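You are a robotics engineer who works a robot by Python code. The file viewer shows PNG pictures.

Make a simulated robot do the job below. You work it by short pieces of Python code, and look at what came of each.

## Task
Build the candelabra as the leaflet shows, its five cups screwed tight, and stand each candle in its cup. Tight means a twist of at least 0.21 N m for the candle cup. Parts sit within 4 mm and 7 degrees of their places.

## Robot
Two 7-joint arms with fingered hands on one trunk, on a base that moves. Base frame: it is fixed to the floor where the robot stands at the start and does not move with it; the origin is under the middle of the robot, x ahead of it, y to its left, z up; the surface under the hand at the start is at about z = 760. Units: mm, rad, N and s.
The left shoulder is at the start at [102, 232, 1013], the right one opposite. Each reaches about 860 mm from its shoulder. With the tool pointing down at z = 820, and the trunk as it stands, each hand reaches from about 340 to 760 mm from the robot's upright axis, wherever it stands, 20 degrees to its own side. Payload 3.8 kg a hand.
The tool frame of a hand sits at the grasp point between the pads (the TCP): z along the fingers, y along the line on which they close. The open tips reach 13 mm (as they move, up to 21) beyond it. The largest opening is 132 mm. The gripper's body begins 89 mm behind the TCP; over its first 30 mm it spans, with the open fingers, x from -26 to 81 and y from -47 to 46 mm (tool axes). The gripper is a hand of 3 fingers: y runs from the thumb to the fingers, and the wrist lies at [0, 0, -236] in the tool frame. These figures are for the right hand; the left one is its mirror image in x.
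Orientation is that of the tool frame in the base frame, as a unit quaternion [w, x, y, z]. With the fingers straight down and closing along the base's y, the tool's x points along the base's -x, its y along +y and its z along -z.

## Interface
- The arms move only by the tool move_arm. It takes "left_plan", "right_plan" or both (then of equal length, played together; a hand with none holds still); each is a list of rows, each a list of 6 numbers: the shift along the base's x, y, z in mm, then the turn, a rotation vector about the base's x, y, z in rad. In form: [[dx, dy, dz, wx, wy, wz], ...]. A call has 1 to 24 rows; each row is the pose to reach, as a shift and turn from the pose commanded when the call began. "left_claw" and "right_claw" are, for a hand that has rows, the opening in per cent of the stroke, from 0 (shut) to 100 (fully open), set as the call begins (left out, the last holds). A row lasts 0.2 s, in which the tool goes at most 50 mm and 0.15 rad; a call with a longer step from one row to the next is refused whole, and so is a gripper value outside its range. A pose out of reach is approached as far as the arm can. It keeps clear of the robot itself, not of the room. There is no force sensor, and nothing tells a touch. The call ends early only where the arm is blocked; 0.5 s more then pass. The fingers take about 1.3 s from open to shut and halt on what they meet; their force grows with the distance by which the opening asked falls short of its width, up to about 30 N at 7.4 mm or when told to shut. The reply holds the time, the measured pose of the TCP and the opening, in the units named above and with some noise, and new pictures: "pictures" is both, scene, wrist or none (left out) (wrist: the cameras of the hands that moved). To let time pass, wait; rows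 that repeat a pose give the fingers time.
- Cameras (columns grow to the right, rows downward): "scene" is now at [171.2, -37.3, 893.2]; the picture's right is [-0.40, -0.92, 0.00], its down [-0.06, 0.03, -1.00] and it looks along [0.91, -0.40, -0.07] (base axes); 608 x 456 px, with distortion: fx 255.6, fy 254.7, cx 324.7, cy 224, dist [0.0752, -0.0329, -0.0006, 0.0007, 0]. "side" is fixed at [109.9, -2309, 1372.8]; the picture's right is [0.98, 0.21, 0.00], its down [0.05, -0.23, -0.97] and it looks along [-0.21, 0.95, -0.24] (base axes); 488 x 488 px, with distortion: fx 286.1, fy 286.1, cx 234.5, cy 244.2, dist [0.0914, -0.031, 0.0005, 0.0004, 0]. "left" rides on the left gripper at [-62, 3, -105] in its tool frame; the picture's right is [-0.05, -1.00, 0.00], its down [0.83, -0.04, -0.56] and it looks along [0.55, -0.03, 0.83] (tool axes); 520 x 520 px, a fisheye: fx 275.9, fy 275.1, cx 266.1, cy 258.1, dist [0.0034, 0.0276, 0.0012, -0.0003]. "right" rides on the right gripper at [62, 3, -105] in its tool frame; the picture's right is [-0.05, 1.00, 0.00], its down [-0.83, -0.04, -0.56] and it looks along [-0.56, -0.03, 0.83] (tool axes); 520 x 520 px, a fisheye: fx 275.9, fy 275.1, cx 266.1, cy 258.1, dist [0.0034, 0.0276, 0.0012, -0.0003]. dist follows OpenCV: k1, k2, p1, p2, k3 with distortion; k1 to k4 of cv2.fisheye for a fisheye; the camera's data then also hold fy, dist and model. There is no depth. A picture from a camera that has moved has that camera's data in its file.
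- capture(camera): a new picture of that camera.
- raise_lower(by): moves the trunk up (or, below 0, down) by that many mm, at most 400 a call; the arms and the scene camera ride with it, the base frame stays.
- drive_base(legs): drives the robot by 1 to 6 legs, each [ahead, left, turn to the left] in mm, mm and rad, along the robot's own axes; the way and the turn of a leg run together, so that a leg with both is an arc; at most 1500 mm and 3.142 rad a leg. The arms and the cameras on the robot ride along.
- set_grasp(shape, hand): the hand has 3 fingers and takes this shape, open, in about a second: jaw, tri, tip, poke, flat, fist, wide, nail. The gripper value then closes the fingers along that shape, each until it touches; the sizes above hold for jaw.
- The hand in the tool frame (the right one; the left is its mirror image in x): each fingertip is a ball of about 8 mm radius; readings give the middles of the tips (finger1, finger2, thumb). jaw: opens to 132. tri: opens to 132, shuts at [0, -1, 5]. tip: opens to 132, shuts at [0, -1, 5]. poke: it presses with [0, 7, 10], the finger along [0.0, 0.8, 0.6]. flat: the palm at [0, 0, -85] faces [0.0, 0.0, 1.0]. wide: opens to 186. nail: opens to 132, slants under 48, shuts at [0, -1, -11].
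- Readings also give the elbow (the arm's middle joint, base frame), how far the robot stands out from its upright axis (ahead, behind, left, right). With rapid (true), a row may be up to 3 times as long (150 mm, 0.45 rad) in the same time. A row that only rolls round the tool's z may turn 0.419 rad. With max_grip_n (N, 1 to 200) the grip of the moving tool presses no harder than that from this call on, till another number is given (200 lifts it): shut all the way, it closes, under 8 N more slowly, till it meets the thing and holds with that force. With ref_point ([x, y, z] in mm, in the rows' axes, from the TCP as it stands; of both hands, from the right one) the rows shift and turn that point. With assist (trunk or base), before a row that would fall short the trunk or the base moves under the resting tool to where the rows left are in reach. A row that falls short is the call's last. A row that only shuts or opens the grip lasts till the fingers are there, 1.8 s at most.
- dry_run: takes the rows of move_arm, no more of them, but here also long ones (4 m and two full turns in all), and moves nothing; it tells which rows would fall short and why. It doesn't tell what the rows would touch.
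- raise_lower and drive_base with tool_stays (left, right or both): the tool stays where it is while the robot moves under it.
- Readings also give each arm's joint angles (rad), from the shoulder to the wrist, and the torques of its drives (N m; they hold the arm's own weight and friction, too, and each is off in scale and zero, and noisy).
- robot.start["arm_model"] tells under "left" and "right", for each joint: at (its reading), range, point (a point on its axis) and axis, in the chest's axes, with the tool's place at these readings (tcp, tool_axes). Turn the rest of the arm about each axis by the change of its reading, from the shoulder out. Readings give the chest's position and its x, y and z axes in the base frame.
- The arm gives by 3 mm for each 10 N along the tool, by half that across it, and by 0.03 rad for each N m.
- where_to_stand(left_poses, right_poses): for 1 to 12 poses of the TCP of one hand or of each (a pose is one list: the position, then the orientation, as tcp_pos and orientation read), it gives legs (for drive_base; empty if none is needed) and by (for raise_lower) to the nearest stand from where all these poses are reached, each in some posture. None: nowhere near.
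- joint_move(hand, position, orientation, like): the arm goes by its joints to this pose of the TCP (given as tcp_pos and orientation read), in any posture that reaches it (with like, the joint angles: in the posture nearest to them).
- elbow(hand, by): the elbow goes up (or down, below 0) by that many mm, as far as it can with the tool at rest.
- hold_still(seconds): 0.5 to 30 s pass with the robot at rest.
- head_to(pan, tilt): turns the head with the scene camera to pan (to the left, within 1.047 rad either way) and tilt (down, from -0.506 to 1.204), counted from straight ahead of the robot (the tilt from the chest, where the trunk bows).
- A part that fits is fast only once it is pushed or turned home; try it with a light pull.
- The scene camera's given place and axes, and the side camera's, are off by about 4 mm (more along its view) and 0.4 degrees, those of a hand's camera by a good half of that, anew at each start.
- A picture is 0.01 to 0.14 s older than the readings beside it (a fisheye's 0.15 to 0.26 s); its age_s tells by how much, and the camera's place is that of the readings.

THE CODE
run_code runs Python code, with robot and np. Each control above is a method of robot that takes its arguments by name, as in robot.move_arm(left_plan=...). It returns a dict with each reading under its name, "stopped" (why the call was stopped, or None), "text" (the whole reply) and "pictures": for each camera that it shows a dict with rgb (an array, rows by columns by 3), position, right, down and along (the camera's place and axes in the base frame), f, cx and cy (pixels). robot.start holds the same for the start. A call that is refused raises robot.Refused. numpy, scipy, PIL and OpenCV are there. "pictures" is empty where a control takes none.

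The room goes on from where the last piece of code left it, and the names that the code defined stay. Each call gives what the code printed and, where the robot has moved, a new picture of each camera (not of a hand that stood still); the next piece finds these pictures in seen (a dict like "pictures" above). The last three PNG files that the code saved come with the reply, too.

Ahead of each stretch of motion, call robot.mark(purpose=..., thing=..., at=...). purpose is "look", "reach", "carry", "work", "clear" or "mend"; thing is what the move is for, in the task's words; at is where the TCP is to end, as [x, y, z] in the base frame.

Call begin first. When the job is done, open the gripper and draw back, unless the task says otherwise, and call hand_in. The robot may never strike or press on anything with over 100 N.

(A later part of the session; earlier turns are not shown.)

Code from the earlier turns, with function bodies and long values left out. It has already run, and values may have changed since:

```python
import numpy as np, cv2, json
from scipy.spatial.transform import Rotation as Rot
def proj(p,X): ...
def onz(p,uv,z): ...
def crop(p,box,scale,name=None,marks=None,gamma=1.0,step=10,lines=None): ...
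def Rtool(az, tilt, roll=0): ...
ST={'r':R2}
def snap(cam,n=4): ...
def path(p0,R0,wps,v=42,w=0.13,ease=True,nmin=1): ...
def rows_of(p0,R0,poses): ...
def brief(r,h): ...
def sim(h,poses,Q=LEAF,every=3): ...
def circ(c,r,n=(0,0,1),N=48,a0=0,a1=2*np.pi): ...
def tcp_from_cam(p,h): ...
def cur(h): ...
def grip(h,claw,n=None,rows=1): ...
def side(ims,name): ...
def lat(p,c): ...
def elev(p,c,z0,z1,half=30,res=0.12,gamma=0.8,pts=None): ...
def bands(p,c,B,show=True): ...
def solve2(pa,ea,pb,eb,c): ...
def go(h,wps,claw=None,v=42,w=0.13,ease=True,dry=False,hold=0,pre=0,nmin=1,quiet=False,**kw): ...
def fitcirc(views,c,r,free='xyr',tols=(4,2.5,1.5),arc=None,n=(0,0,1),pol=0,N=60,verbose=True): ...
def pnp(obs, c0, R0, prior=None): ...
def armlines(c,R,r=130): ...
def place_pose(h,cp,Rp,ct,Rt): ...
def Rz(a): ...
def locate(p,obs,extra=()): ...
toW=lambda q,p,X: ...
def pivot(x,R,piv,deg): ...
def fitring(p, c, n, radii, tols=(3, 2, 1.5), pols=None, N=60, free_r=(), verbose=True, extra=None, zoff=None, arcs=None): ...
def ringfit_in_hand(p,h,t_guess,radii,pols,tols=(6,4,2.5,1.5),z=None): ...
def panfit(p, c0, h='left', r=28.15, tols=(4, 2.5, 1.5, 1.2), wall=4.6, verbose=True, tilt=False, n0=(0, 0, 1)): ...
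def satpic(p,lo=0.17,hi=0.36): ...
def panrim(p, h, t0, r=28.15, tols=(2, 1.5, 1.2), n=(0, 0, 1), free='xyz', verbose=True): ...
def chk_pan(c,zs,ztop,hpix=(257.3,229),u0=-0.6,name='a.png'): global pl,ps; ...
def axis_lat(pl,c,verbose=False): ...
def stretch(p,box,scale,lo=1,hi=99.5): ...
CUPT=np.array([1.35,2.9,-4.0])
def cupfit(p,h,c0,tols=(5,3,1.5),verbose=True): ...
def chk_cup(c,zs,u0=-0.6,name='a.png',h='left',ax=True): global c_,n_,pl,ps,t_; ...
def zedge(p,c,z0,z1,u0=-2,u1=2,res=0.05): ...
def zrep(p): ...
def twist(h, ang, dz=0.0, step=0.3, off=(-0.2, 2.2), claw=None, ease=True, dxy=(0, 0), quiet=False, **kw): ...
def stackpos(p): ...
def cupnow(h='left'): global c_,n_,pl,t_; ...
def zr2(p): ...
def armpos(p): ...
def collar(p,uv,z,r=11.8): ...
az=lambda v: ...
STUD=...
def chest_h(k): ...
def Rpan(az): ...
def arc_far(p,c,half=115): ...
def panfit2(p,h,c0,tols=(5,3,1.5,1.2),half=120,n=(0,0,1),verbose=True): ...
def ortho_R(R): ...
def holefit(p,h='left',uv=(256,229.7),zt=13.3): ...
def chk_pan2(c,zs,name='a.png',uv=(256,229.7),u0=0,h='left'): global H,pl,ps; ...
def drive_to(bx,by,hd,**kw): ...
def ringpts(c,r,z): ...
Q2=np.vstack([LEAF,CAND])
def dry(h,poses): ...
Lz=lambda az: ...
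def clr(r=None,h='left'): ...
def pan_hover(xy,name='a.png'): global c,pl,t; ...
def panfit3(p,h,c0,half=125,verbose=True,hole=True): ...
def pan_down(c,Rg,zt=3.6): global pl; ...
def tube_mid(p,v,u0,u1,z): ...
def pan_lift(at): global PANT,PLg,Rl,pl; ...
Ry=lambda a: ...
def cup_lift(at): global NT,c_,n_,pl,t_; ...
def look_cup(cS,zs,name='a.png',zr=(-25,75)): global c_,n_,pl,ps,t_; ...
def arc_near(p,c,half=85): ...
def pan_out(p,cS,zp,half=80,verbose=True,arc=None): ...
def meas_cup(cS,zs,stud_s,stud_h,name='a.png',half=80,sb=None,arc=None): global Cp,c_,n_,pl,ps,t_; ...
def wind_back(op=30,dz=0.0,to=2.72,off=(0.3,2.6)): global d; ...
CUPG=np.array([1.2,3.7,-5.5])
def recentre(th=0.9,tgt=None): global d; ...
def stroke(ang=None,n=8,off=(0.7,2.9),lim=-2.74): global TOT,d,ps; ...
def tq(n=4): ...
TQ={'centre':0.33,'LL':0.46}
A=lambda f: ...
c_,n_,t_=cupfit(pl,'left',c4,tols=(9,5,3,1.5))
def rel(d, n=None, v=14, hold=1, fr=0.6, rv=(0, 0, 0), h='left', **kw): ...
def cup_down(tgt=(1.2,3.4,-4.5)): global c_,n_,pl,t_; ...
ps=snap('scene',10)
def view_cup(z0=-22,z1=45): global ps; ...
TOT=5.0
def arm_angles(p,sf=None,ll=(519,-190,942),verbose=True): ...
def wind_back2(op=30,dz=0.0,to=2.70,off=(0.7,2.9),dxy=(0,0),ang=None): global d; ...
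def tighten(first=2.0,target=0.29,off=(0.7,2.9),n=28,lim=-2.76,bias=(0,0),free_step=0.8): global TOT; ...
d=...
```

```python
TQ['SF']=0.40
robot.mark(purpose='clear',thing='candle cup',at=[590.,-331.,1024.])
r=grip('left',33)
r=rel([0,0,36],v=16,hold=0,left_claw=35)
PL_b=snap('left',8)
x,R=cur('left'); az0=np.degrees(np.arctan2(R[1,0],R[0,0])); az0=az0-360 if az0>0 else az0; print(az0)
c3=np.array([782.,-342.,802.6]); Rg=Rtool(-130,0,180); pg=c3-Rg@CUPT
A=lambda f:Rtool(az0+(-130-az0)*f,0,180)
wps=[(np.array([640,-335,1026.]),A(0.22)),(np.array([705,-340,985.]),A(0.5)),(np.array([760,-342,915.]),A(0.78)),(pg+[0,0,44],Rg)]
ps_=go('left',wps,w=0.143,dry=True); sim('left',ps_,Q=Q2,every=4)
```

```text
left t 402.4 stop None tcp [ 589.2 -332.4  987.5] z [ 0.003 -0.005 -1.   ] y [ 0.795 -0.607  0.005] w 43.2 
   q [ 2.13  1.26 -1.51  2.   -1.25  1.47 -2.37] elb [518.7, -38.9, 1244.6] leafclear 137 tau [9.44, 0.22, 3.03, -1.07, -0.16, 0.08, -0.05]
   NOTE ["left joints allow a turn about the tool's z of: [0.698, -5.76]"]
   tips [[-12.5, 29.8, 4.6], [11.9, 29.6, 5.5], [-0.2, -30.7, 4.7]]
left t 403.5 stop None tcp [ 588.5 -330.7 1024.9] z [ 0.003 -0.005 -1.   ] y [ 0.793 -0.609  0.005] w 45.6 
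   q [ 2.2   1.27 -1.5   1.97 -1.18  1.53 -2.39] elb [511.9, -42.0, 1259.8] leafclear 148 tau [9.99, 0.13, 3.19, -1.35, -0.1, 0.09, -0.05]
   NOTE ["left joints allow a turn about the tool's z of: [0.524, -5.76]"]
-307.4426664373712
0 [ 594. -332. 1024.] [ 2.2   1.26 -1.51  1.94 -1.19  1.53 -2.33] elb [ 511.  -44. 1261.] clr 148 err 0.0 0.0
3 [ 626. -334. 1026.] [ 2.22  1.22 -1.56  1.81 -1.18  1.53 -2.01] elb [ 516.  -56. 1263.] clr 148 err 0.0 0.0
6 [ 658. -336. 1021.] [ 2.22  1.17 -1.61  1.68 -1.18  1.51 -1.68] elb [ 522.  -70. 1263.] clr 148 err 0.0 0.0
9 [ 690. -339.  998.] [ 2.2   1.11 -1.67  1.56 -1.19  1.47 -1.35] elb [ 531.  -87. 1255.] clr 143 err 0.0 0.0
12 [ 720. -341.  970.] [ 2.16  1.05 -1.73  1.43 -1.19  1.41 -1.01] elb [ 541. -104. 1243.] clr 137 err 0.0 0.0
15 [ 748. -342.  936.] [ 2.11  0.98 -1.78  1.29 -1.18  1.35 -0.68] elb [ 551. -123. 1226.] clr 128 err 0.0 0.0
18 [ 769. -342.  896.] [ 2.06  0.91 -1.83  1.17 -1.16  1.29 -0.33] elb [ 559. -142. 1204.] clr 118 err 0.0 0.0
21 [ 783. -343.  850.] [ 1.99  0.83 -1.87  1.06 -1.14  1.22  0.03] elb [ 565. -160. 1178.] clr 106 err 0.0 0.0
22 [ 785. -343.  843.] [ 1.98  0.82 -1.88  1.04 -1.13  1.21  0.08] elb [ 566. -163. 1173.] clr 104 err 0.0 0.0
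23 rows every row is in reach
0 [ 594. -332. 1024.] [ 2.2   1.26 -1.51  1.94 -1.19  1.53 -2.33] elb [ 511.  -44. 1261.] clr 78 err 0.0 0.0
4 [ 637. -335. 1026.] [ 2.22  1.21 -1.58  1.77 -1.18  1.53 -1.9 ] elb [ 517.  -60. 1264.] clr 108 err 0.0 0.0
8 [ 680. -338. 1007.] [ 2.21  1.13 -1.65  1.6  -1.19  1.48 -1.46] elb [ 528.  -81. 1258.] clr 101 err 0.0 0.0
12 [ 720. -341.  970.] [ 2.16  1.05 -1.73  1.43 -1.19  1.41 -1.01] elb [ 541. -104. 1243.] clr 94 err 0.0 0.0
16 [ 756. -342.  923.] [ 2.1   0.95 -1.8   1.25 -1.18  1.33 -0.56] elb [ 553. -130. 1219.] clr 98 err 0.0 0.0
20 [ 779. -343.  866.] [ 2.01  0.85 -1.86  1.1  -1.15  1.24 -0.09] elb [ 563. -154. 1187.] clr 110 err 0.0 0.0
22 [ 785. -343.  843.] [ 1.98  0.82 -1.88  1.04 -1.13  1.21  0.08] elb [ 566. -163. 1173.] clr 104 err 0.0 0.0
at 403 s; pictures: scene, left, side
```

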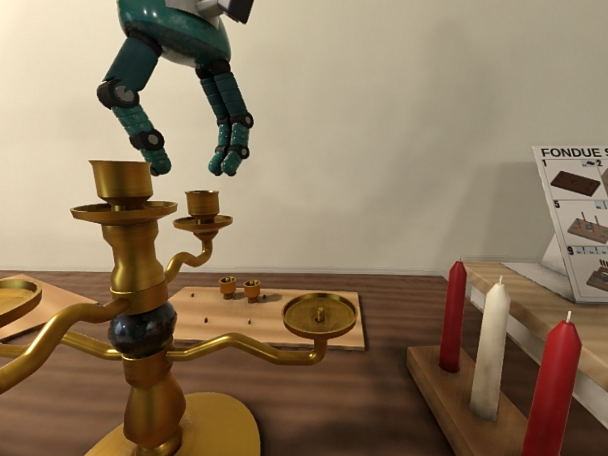

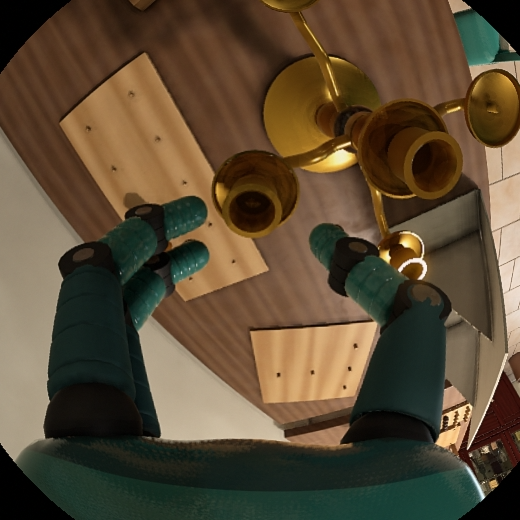

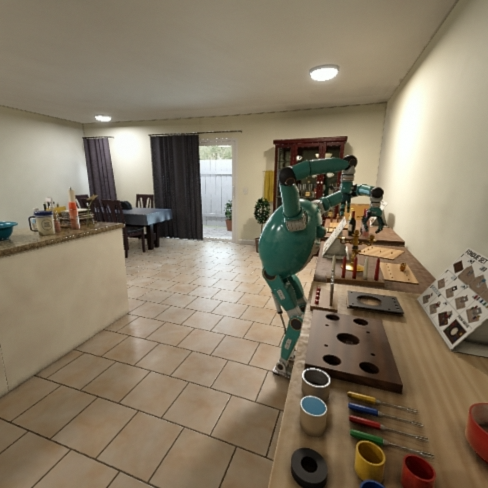

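```python
robot.mark(purpose='reach',thing='candle cup',at=[float(v) for v in pg])
r=go('left',wps,w=0.143,hold=1)
pl=snap('left',6)
c_,n_,t_=cupfit(pl,'left',c3,tols=(9,5,3,1.5))
u,v=proj(pl,c_); crop(pl,(u-80,v-60,u+80,v+80),4,'a.png',gamma=0.7,lines=[circ(c_,12.47,n_),circ(c_,16.2,n_)]); clr()
```

```text
left t 408.4 stop None tcp [ 783.6 -342.   841. ] z [-0.002 -0.001 -1.   ] y [-0.768  0.641  0.001] w 45.6 
   q [ 1.99  0.83 -1.88  1.06 -1.13  1.21  0.1 ] elb [568.6, -158.8, 1171.1] leafclear 100 tau [15.22, 3.08, 1.8, -1.37, -0.19, 0.07, -0.01]
   NOTE ["left joints allow a turn about the tool's z of: [3.142, -3.142]"]
ring [ 780.26 -342.19  801.41] n [-0.011 -0.026  1.   ] r [16.2  12.47] med res 0.11
   cup in tool [ 2.49  3.57 39.4 ] n tool [ 0.028 -0.01  -1.   ]
clear of candelabra 128 leaflet 100
at 408 s; pictures: scene, left, side, a.png
```

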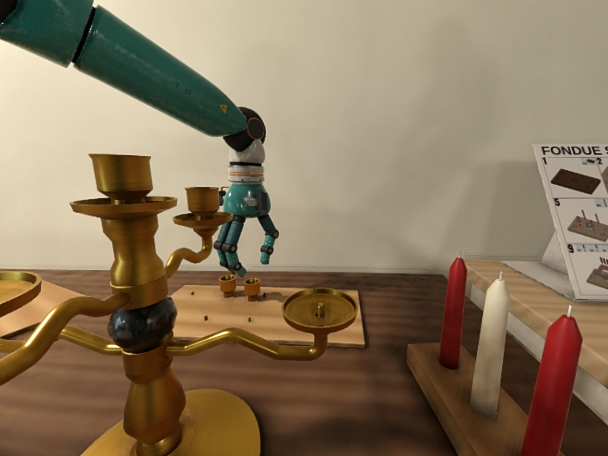

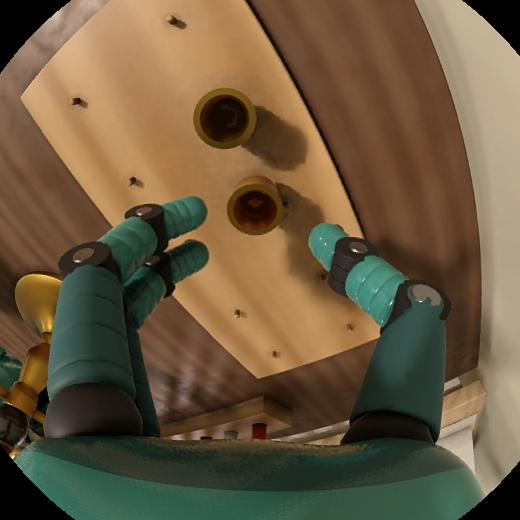

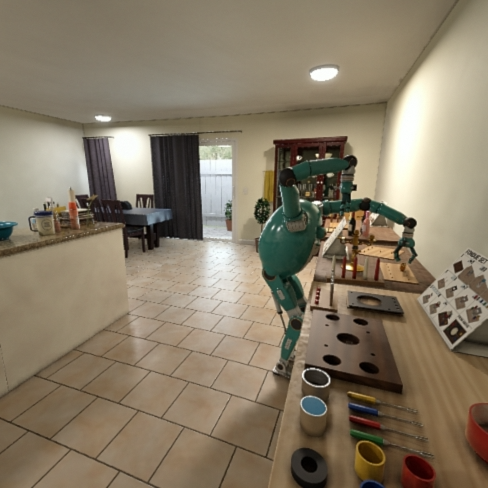

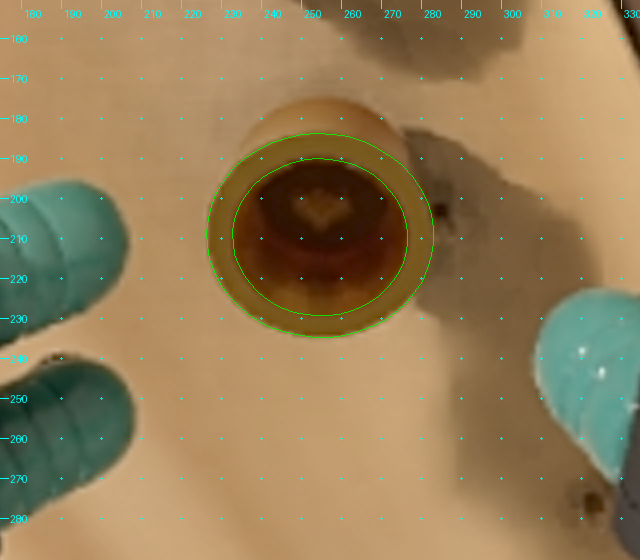

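```python
C2=fitcirc(pl,(803,-292,802.6),12.47,free='xy',tols=(6,3,1.5),pol=1)[:3]
cup_down()
if np.linalg.norm((t_-CUPG)[:2])<1.6 and -8<t_[2]<-3:
    cup_lift(STUD['LR']+[0,0,35])
```

```text
circle [ 799.9  -291.54  802.6    12.47] med res 0.07
left t 409.7 stop None tcp [ 783.4 -343.8  797.8] z [-0.    -0.004 -1.   ] y [-0.767  0.642 -0.003] w 45.9 
   q [ 1.91  0.78 -1.9   1.   -1.14  1.13  0.08] elb [570.4, -170.3, 1147.8] leafclear 91 tau [15.94, 3.51, 1.58, -1.14, -0.26, 0.01, 0.03]
   NOTE ["left joints allow a turn about the tool's z of: [3.142, -3.142]"]
ring [ 780.88 -341.5   803.78] n [-0.009 -0.014  1.   ] r [16.2  12.47] med res 0.15
   cup in tool [ 1.    4.19 -7.3 ] n tool [ 0.018 -0.001 -1.   ]
clear of candelabra 100 leaflet 91
left t 411.3 stop None tcp [ 783.5 -343.8  798. ] z [-0.    -0.004 -1.   ] y [-0.767  0.642 -0.003] w 22.9 
   q [ 1.91  0.78 -1.9   1.   -1.14  1.13  0.08] elb [571.0, -171.5, 1147.6] leafclear 90 tau [15.31, 2.83, 1.75, -1.64, -0.21, 0.02, -0.01]
   NOTE ["left joints allow a turn about the tool's z of: [3.142, -3.142]"]
   tips [[-11.8, 19.1, 4.9], [11.6, 19.7, 4.9], [-0.1, -20.5, 3.8]]
left t 412.4 stop None tcp [ 784.7 -343.5  820.7] z [-0.    -0.004 -1.   ] y [-0.767  0.642 -0.003] w 22.1 
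   q [ 1.95  0.8  -1.89  1.03 -1.13  1.17  0.09] elb [567.0, -164.5, 1161.7] leafclear 97 tau [15.29, 2.7, 1.84, -1.85, -0.17, 0.1, -0.05]
   NOTE ["left joints allow a turn about the tool's z of: [3.142, -3.142]"]
ring [ 781.49 -341.08  826.87] n [-0.015 -0.002  1.   ] r [16.2  12.47] med res 0.19
   cup in tool [ 0.9   3.12 -7.34] n tool [ 0.012  0.008 -1.   ]
at 412 s; pictures: scene, left, side, a.png
```

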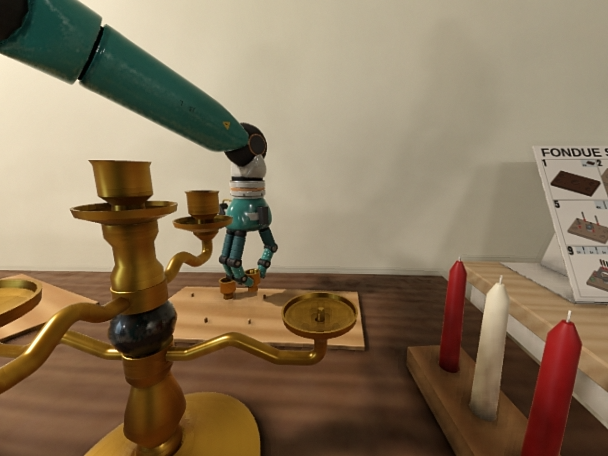

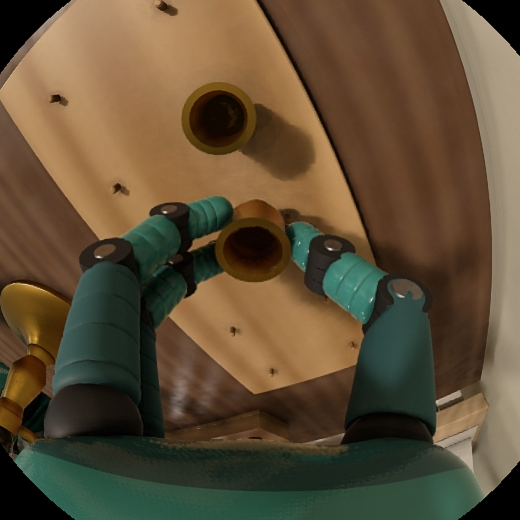

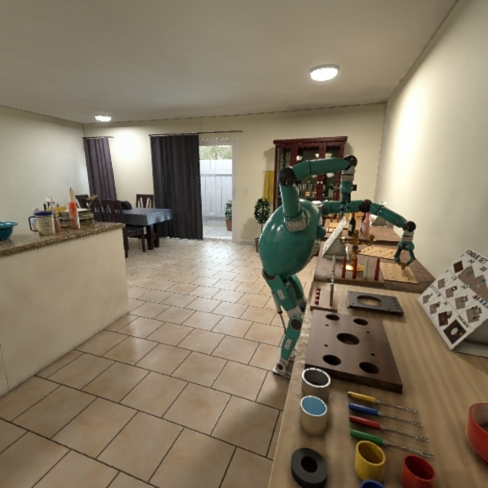

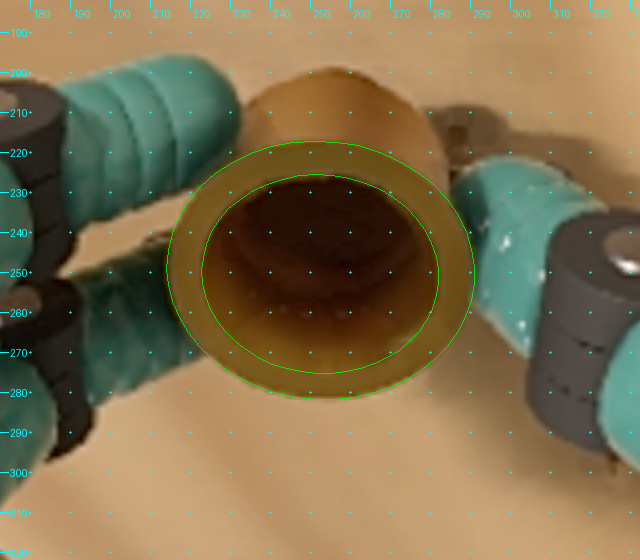

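```python
C2=fitcirc(pl,C2,12.47,free='xy',tols=(6,3,1.5),pol=1)[:3]
cS=np.array([486.5,-446.6,901.]); zs=913.3
R1=Rtool(-45,0,180)
p1=np.r_[cS[:2],zs+20+37.4]-R1@t_
x,R=cur('left')
wps=[(x+[-6,-10,40],Rtool(-122,0,180)),(np.array([715,-410,925.]),Rtool(-100,0,180)),(np.array([610,-452,968.]),Rtool(-73,0,180)),(p1+[30,-2,5],Rtool(-50,0,180)),(p1,R1)]
P_=path(x,R,wps); sim('left',P_,Q=Q2,every=3)
r=go('left',wps,hold=3)
look_cup(cS,zs); clr()
```

```text
circle [ 801.2  -290.14  802.6    12.47] med res 0.3
0 [ 782. -347.  841.] [ 1.99  0.82 -1.9   1.06 -1.12  1.19  0.17] elb [ 567. -163. 1175.] clr 105 err 0.0 0.0
3 [ 731. -399.  914.] [ 2.19  0.83 -1.93  1.28 -1.07  1.24  0.74] elb [ 554. -173. 1234.] clr 86 err 0.0 0.0
6 [ 652. -443.  959.] [ 2.37  0.82 -1.96  1.53 -1.02  1.21  1.35] elb [ 534. -184. 1286.] clr 84 err 0.0 0.0
9 [ 568. -450.  968.] [ 2.53  0.83 -2.01  1.82 -0.98  1.09  1.93] elb [ 510. -183. 1326.] clr 85 err 0.0 0.0
12 [ 488. -444.  963.] [ 2.67  0.8  -2.06  2.08 -0.97  0.95  2.44] elb [ 484. -191. 1360.] clr 69 err 0.0 0.0
left t 415.6 stop None tcp [ 487.1 -443.7  964.3] z [-0.004 -0.    -1.   ] y [-0.709 -0.705  0.003] w 22.0 
   q [ 2.67  0.8  -2.07  2.08 -0.96  0.94  2.43] elb [481.6, -192.8, 1361.4] leafclear 201 tau [9.04, 1.89, 1.58, -2.43, -0.12, 0.14, -0.03]
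   NOTE ["left joints allow a turn about the tool's z of: [5.585, -0.873]"]
ring [ 487.75 -448.02  970.55] n [-0.    -0.021  1.   ] r [16.2  12.47] med res 0.18
   cup in tool [ 1.36  3.12 -7.17] n tool [ 0.013  0.016 -1.   ]
tcp [ 488.99 -444.84  963.38] zb 933.1 bottom [ 487.76 -447.23  933.15]
clear of candelabra 164 leaflet 201
at 416 s; pictures: scene, left, side, a.png
```

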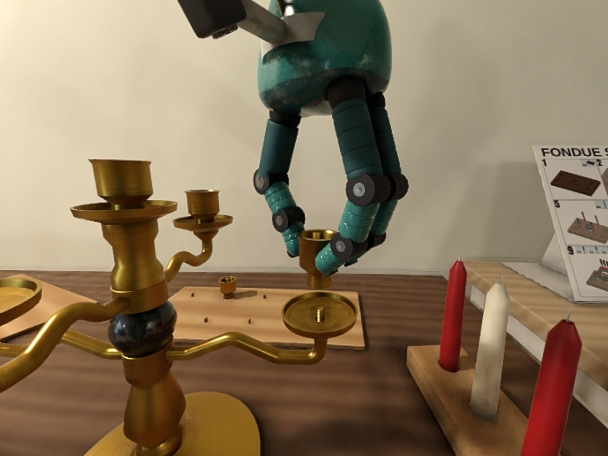

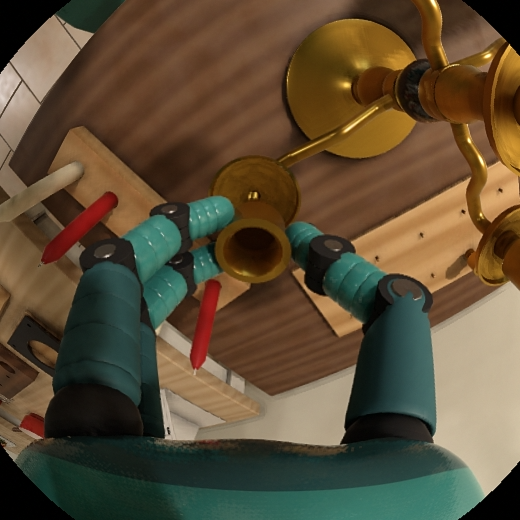

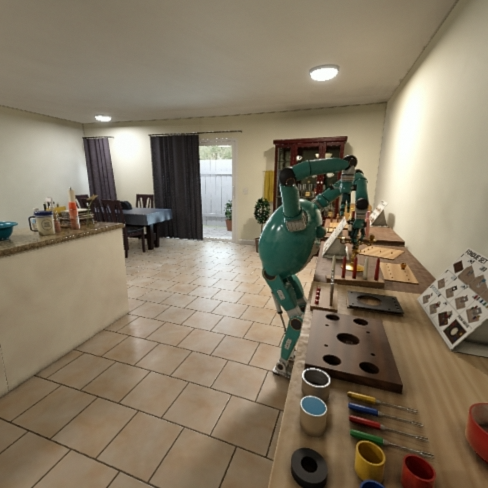

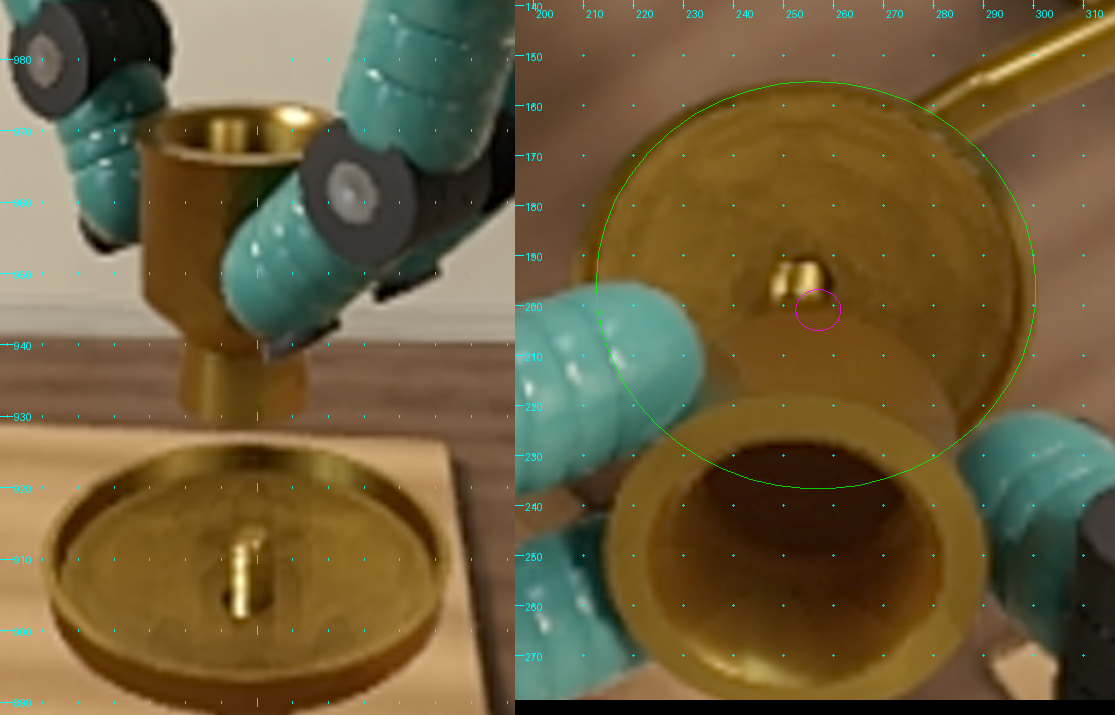

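```python
PLh=pl; L=lat(pl,cS)
C0=pan_out(PLh,cS+L*1.2,zs-3.3); u,v=proj(pl,np.r_[C0[:2],zs-6]); qs=stretch(pl,(u-10,v-8,u+10,v+8),1)
im2=crop(qs,(u-14,v-12,u+14,v+10),20,step=5,lines=[circ(np.r_[C0[:2],zs-9.8],3.5)])
o,pts=bands(ps,cS,[(908,912,2.8,1.0,-0.9),(933,936,9,1.5,-1.8),(936.5,938.5,8.7,1.5,-1.8)])
side([elev(ps,cS,895,950,half=32,res=0.11,pts=pts),im2],'a.png')
```

```text
circle [ 486.02 -449.06  910.     27.62] med res 0.23
scene lat [-0.09 -1.    0.  ] z910:-0.27(r2.7) z934:-1.91(r8.9) z938:-1.79(r8.4)
at 416 s; pictures: a.png
```

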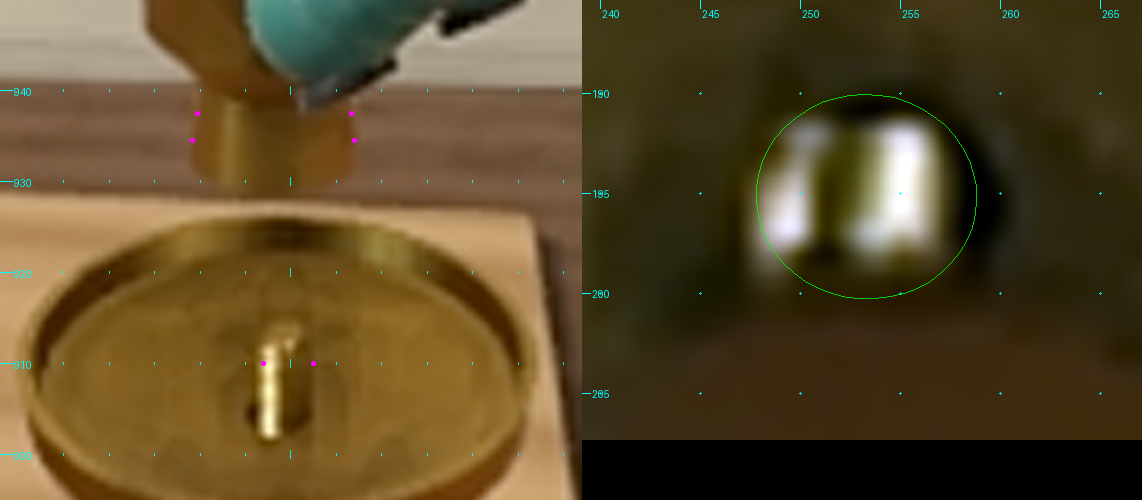

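```python
st=onz(pl,(252.6,195.5),905.5); x,R=tcp_from_cam(pl,'left')
cS2=cS+solve2(ps,-0.55,pl,L@(st-cS),cS); print(cS2,st)
C0=pan_out(PLh,st,zs-3.3); SH=L*(L@(st-C0[:3])); print('SH',L@SH)
bot=c_-37.4*(0.5*n_-0.5*R[:,2]); eh=L@(st-bot); d=solve2(ps,1.35,pl,eh,cS); print(eh,d)
cS=cS2
r=rel(d+[0,0,-17.0],v=7,hold=2)
d=meas_cup(cS,zs,0.0,SH)
```

```text
[ 482.241 -445.653  901.   ] [ 485.35  -448.954  905.5  ]
circle [ 486.01 -449.01  910.     27.6 ] med res 0.23
SH 0.44127346232036285
2.6510613315176954 [-2.591 -1.116  0.   ]
left t 416.9 stop None tcp [ 486.8 -444.7  948.8] z [-0.004 -0.    -1.   ] y [-0.711 -0.704  0.003] w 22.0 
   q [ 2.67  0.77 -2.1   2.09 -0.98  0.89  2.44] elb [480.7, -200.2, 1358.0] leafclear 202 tau [9.27, 1.31, 1.03, -1.68, -0.25, -0.03, 0.04]
   NOTE ["left joints allow a turn about the tool's z of: [5.585, -1.047]"]
ring [ 483.39 -447.34  955.68] n [ 0.001 -0.02   1.   ] r [16.2  12.47] med res 0.19
   cup in tool [ 1.37  3.13 -7.12] n tool [ 0.013  0.015 -1.   ]
scene lat [-0.09 -1.    0.  ] z923:0.09(r10.4)
circle [ 484.86 -449.15  910.     28.99] med res 0.11
tcp [ 484.64 -444.16  948.56] zb 918.3 err scene -0.09 err hand 0.84 -> d [-1.35  0.22  0.  ]  hand-only d [ 1.22 -2.51]
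at 417 s; pictures: scene, left, side, a.png
```

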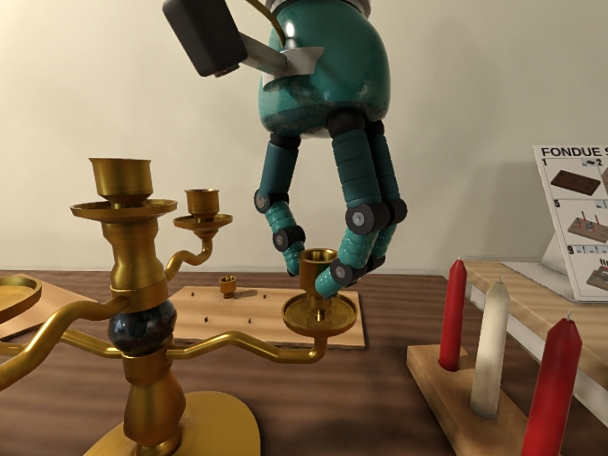

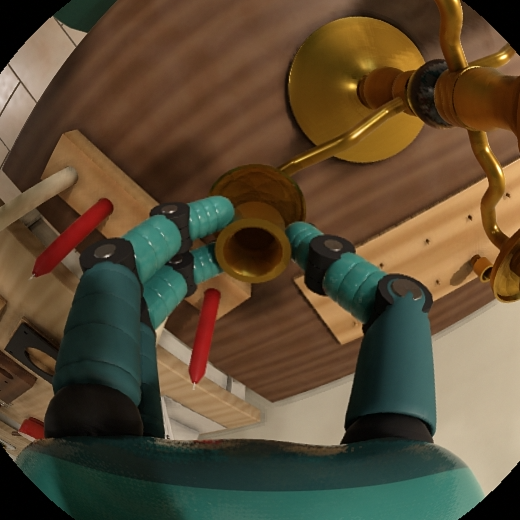

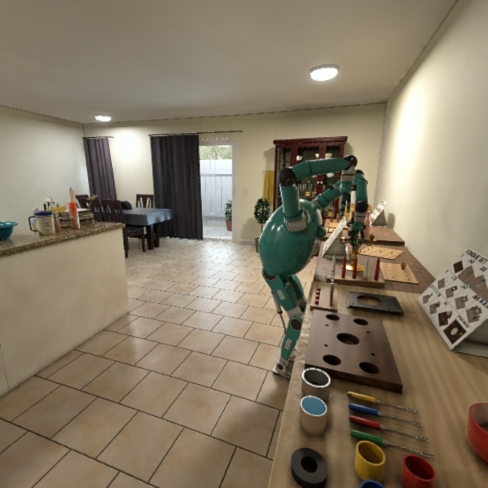

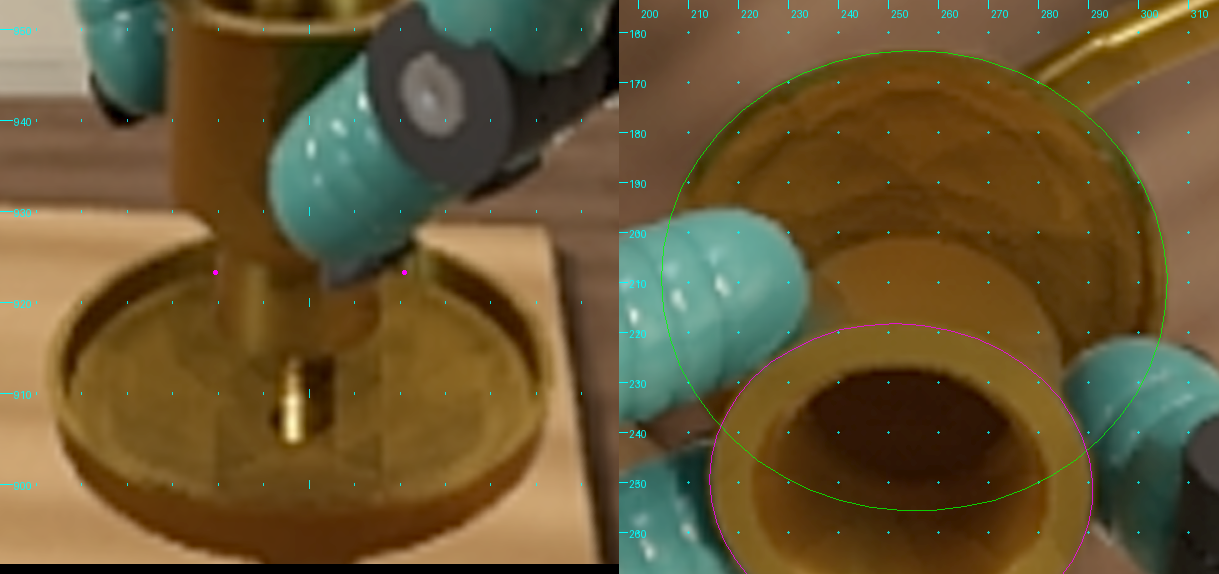

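```python
SH=L*0.5
r=robot.move_arm(left_plan=[[0,-0.7,-1.7,0,0,0],[0,-1.2,-3.4,0,0,0],[0,-1.2,-3.4,0,0,0]]); ST['r']=r; brief(r,'left')
d=meas_cup(cS,zs,0.0,SH)
o,pts=bands(ps,cS,[(913.5,915.5,9,1.8,0),(905,909,2.8,0.8,0)]); elev(ps,cS,895,935,half=32,res=0.08,pts=pts).save('b.png')
```

```text
left t 417.8 stop None tcp [ 485.7 -446.3  945. ] z [-0.004 -0.    -1.   ] y [-0.711 -0.704  0.003] w 22.0 
   q [ 2.66  0.76 -2.1   2.09 -0.98  0.88  2.44] elb [484.4, -206.1, 1357.1] leafclear 201 tau [9.84, 1.37, 1.52, -2.31, -0.1, 0.12, -0.06]
   NOTE ["left joints allow a turn about the tool's z of: [5.585, -1.047]"]
ring [ 484.96 -449.23  950.1 ] n [ 0.001 -0.021  1.   ] r [16.2  12.47] med res 0.21
   cup in tool [ 1.34  3.14 -7.12] n tool [ 0.014  0.015 -1.   ]
scene lat [-0.09 -1.    0.  ] z918:0.31(r9.0)
circle [ 486.06 -448.71  910.     28.66] med res 0.11
tcp [ 486.22 -446.07  942.97] zb 912.7 err scene -0.31 err hand -0.43 -> d [0.33 0.28 0.  ]  hand-only d [ 0.81 -0.23]
scene lat [-0.09 -1.    0.  ] z914:0.22(r9.1) z907:0.12(r2.6)
at 418 s; pictures: scene, left, side, a.png, b.png
```

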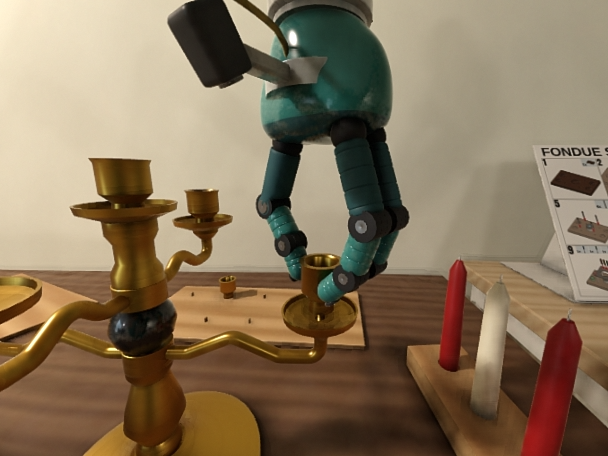

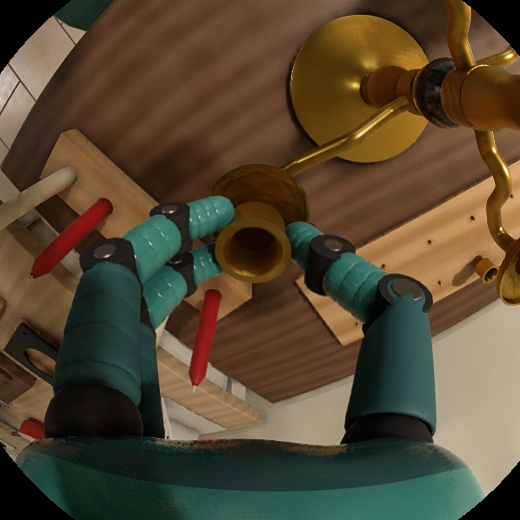

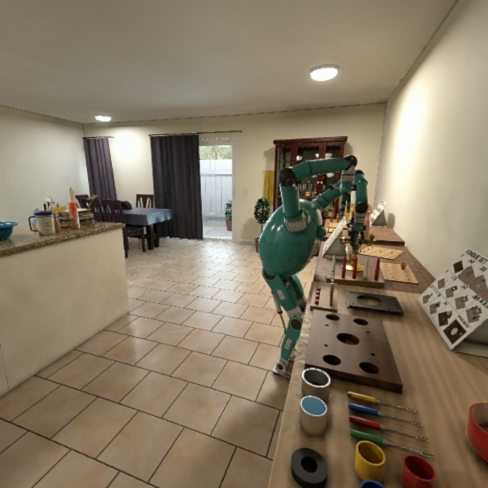

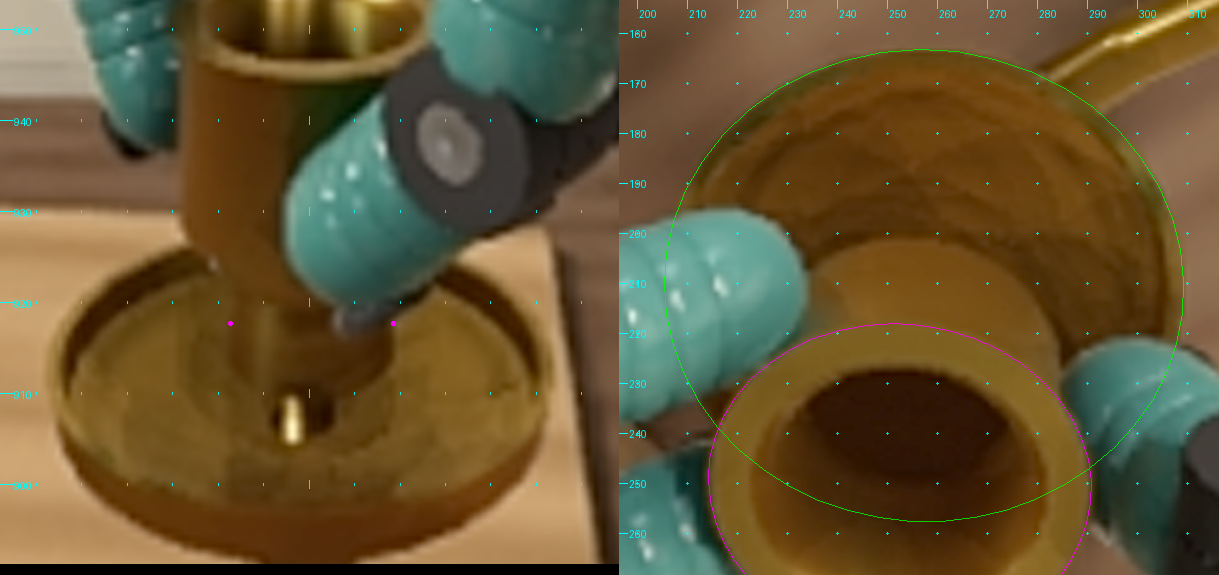

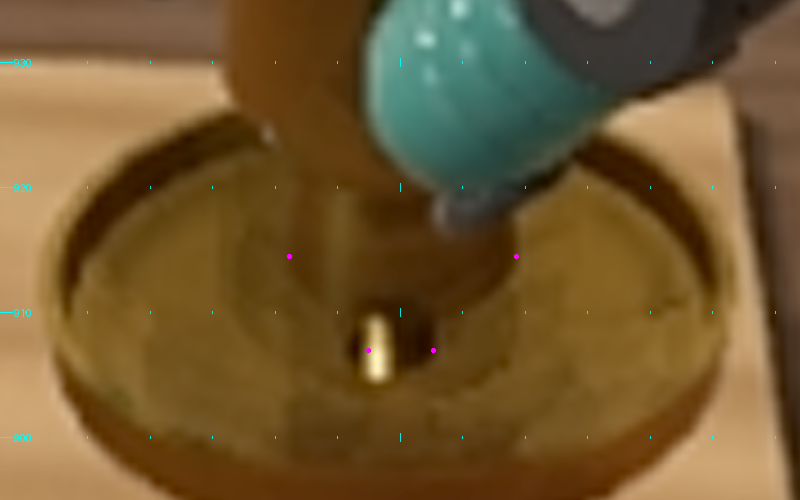

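```python
r=robot.move_arm(left_plan=[[0.1,0.15,-1.5,0,0,0],[0.1,0.2,-3.5,0,0,0],[0.1,0.2,-5.5,0,0,0],[0.1,0.2,-7,0,0,0]]); ST['r']=r; brief(r,'left')
d=meas_cup(cS,zs,0.0,SH)
```

```text
left t 418.8 stop None tcp [ 486.7 -447.   938.7] z [-0.002  0.001 -1.   ] y [-0.711 -0.704  0.001] w 22.4 
   q [ 2.65  0.75 -2.11  2.09 -1.    0.87  2.45] elb [485.9, -208.9, 1353.9] leafclear 201 tau [8.48, 0.68, 1.13, -2.04, -0.33, -0.53, 0.06]
   NOTE ["left joints allow a turn about the tool's z of: [5.585, -1.047]"]
ring [ 483.75 -448.8   943.17] n [ 0.011 -0.014  1.   ] r [16.2  12.47] med res 0.21
   cup in tool [ 1.5   2.92 -6.85] n tool [ 0.016  0.002 -1.   ]
scene lat [-0.09 -1.    0.  ] z911:0.08(r9.1)
circle [ 484.18 -448.01  910.     28.18] med res 0.12
tcp [ 484.77 -445.68  936.32] zb 905.8 err scene -0.08 err hand -0.32 -> d [0.4  0.05 0.  ]  hand-only d [0.28 0.17]
at 419 s; pictures: scene, left, side, a.png
```

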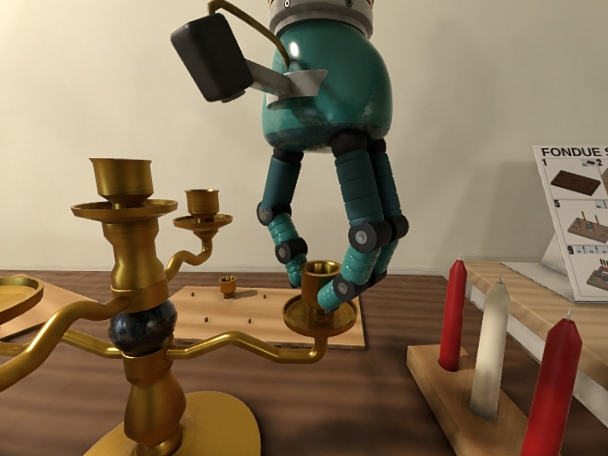

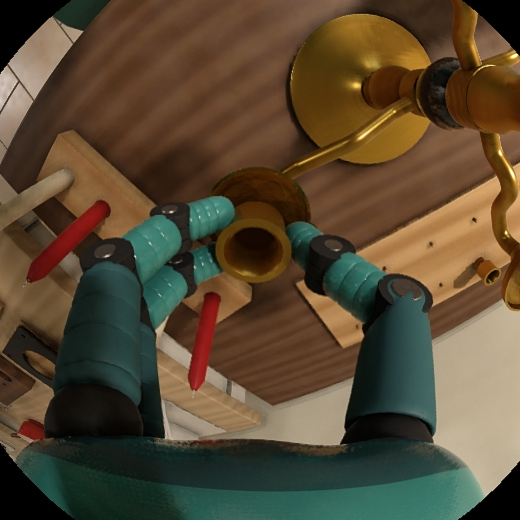

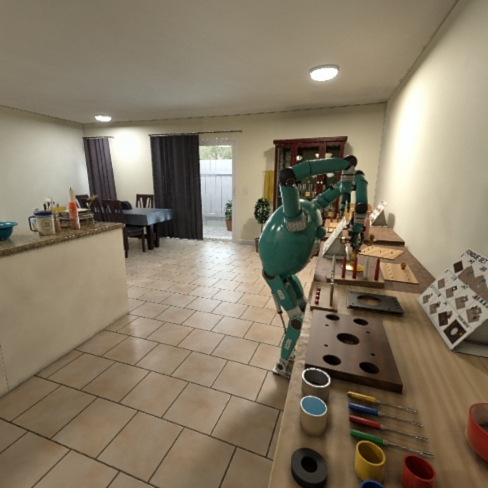

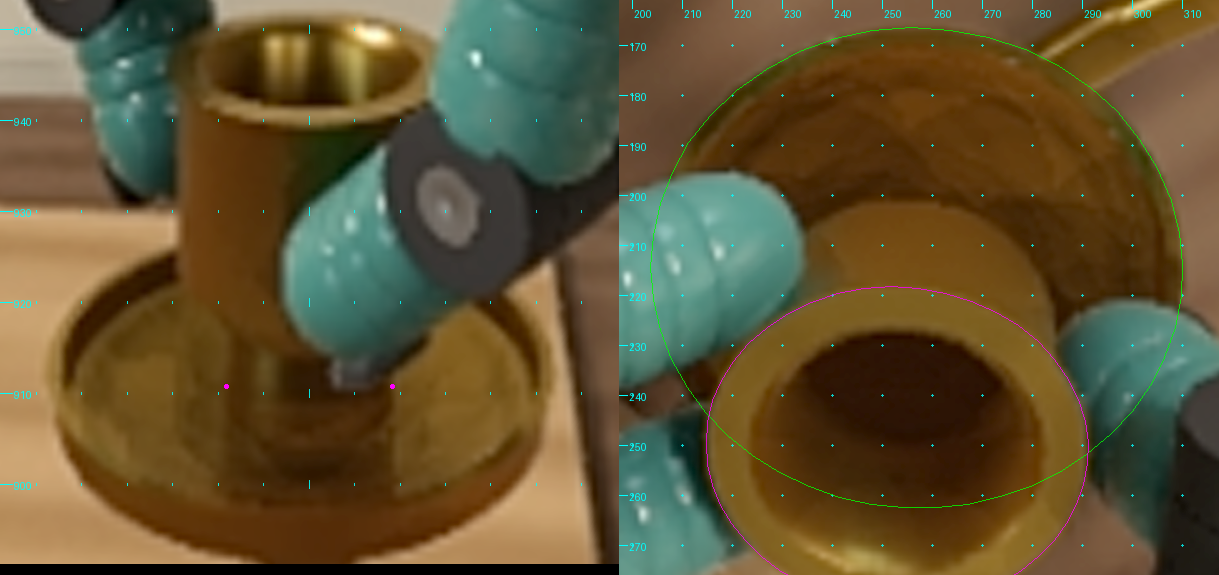

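```python
robot.mark(purpose='work',thing='candle cup',at=[486.,-446.,934.])
r=twist('left',5.25,dz=1.0,off=(0.9,2.4),step=0.33); TOT=5.25
d=cupnow(); view_cup()
```

```text
left t 422.6 stop None tcp [ 484.3 -446.4  937.4] z [ 0.004  0.    -1.   ] y [ 0.246 -0.969  0.   ] w 22.9 
   q [ 2.11  0.86 -1.49  2.1  -1.36  1.37 -2.54] elb [555.5, -160.1, 1230.7] leafclear 135 tau [9.72, 0.62, 3.16, -0.22, -0.34, -0.61, -0.04]
   NOTE ["left joints allow a turn about the tool's z of: [0.349, -6.283]"]
ring [ 487.17 -450.11  943.77] n [0.012 0.003 1.   ] r [16.2  12.47] med res 0.11
   cup in tool [ 1.64  3.12 -8.31] n tool [ 0.016  0.001 -1.   ]
at 423 s; pictures: scene, left, side, a.png
```

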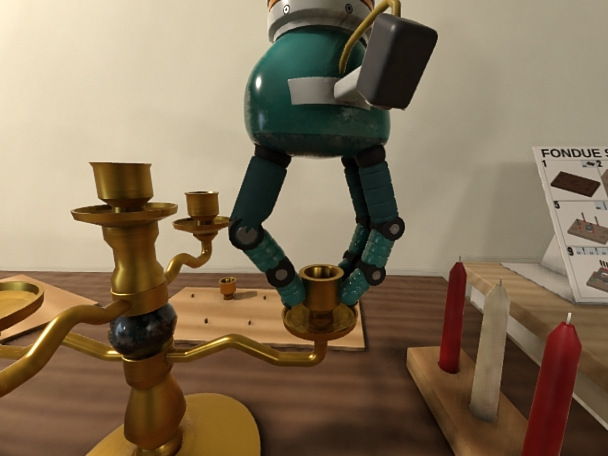

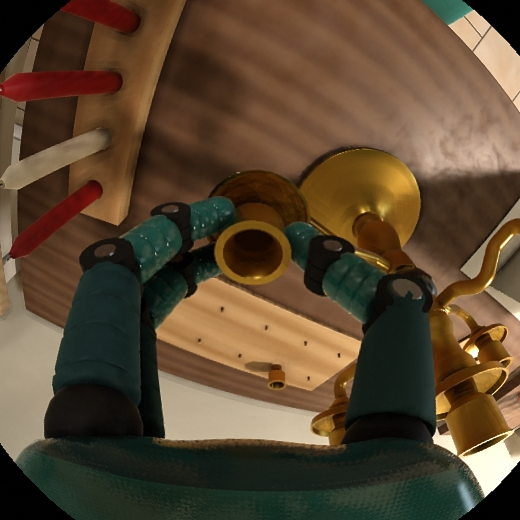

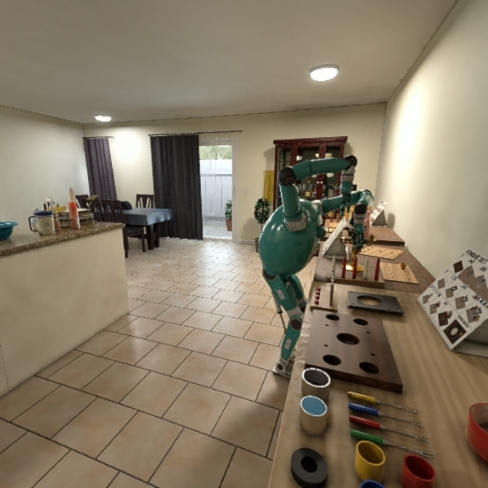

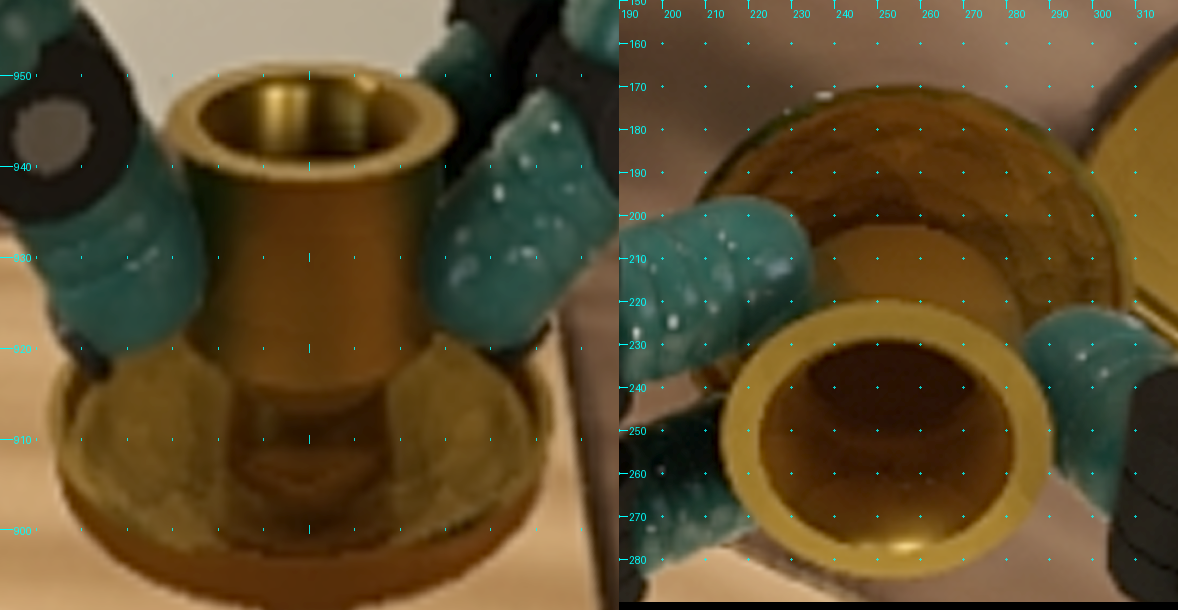

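```python
PL_c1=snap('left',10); PS_c1=snap('scene',10)
wind_back2(dz=-2.0,ang=5.35)
PL_c2=snap('left',8)
recentre(th=1.4)
if np.linalg.norm((t_-CUPG)[:2])<1.6:
    r=stroke(ang=5.4); view_cup()
```

```text
left t 423.7 stop None tcp [ 484.7 -447.7  935.3] z [ 0.002 -0.002 -1.   ] y [ 0.246 -0.969  0.002] w 40.0 
   q [ 2.11  0.86 -1.49  2.1  -1.36  1.36 -2.54] elb [555.6, -162.6, 1225.5] leafclear 134 tau [10.65, 2.24, 2.98, -0.39, -0.18, 0.03, 0.0]
   NOTE ["left joints allow a turn about the tool's z of: [0.349, -6.283]"]
   tips [[-12.3, 27.5, 4.8], [12.2, 27.0, 5.2], [-0.7, -28.1, 3.3]]
left t 427.2 stop None tcp [ 486.6 -445.7  938. ] z [ 0.001  0.002 -1.   ] y [-0.633 -0.774 -0.002] w 40.1 
   q [ 2.66  0.75 -2.12  2.09 -0.99  0.87  2.56] elb [485.5, -207.4, 1354.3] leafclear 201 tau [9.18, 1.88, 1.48, -2.0, -0.2, 0.14, -0.04]
   NOTE ["left joints allow a turn about the tool's z of: [5.76, -0.873]"]
ring [ 484.84 -448.39  945.11] n [ 0.021 -0.008  1.   ] r [16.2  12.47] med res 0.16
   cup in tool [ 1.89  2.73 -6.83] n tool [ 0.018 -0.011 -1.   ]
d [ 1.4  -0.79 -0.17]
left t 428.5 stop None tcp [ 486.8 -446.4  938.4] z [-0.001  0.003 -1.   ] y [-0.638 -0.77  -0.001] w 24.6 
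   q [ 2.66  0.75 -2.11  2.09 -0.99  0.87  2.55] elb [487.1, -210.9, 1356.0] leafclear 201 tau [9.35, 1.29, 0.86, -1.69, -0.3, 0.05, 0.02]
   NOTE ["left joints allow a turn about the tool's z of: [5.76, -0.873]"]
   tips [[-12.6, 19.3, 5.8], [12.0, 19.9, 4.6], [0.4, -21.3, 3.7]]
left t 432.6 stop None tcp [ 484.9 -446.8  937.8] z [ 0.  0. -1.] y [ 0.193 -0.981  0.   ] w 23.1 
   q [ 2.12  0.87 -1.48  2.1  -1.35  1.38 -2.6 ] elb [556.0, -160.6, 1223.9] leafclear 132 tau [10.84, 0.72, 3.11, -0.09, 0.24, -0.16, 0.0]
   NOTE ["left joints allow a turn about the tool's z of: [0.349, -6.283]"]
ring [ 484.9  -448.56  943.37] n [0.016 0.005 1.   ] r [16.2  12.47] med res 0.13
   cup in tool [ 1.65  2.22 -7.18] n tool [ 0.016 -0.002 -1.   ]
TOT 10.7 J7 torque 0.0
at 433 s; pictures: scene, left, side, a.png
```

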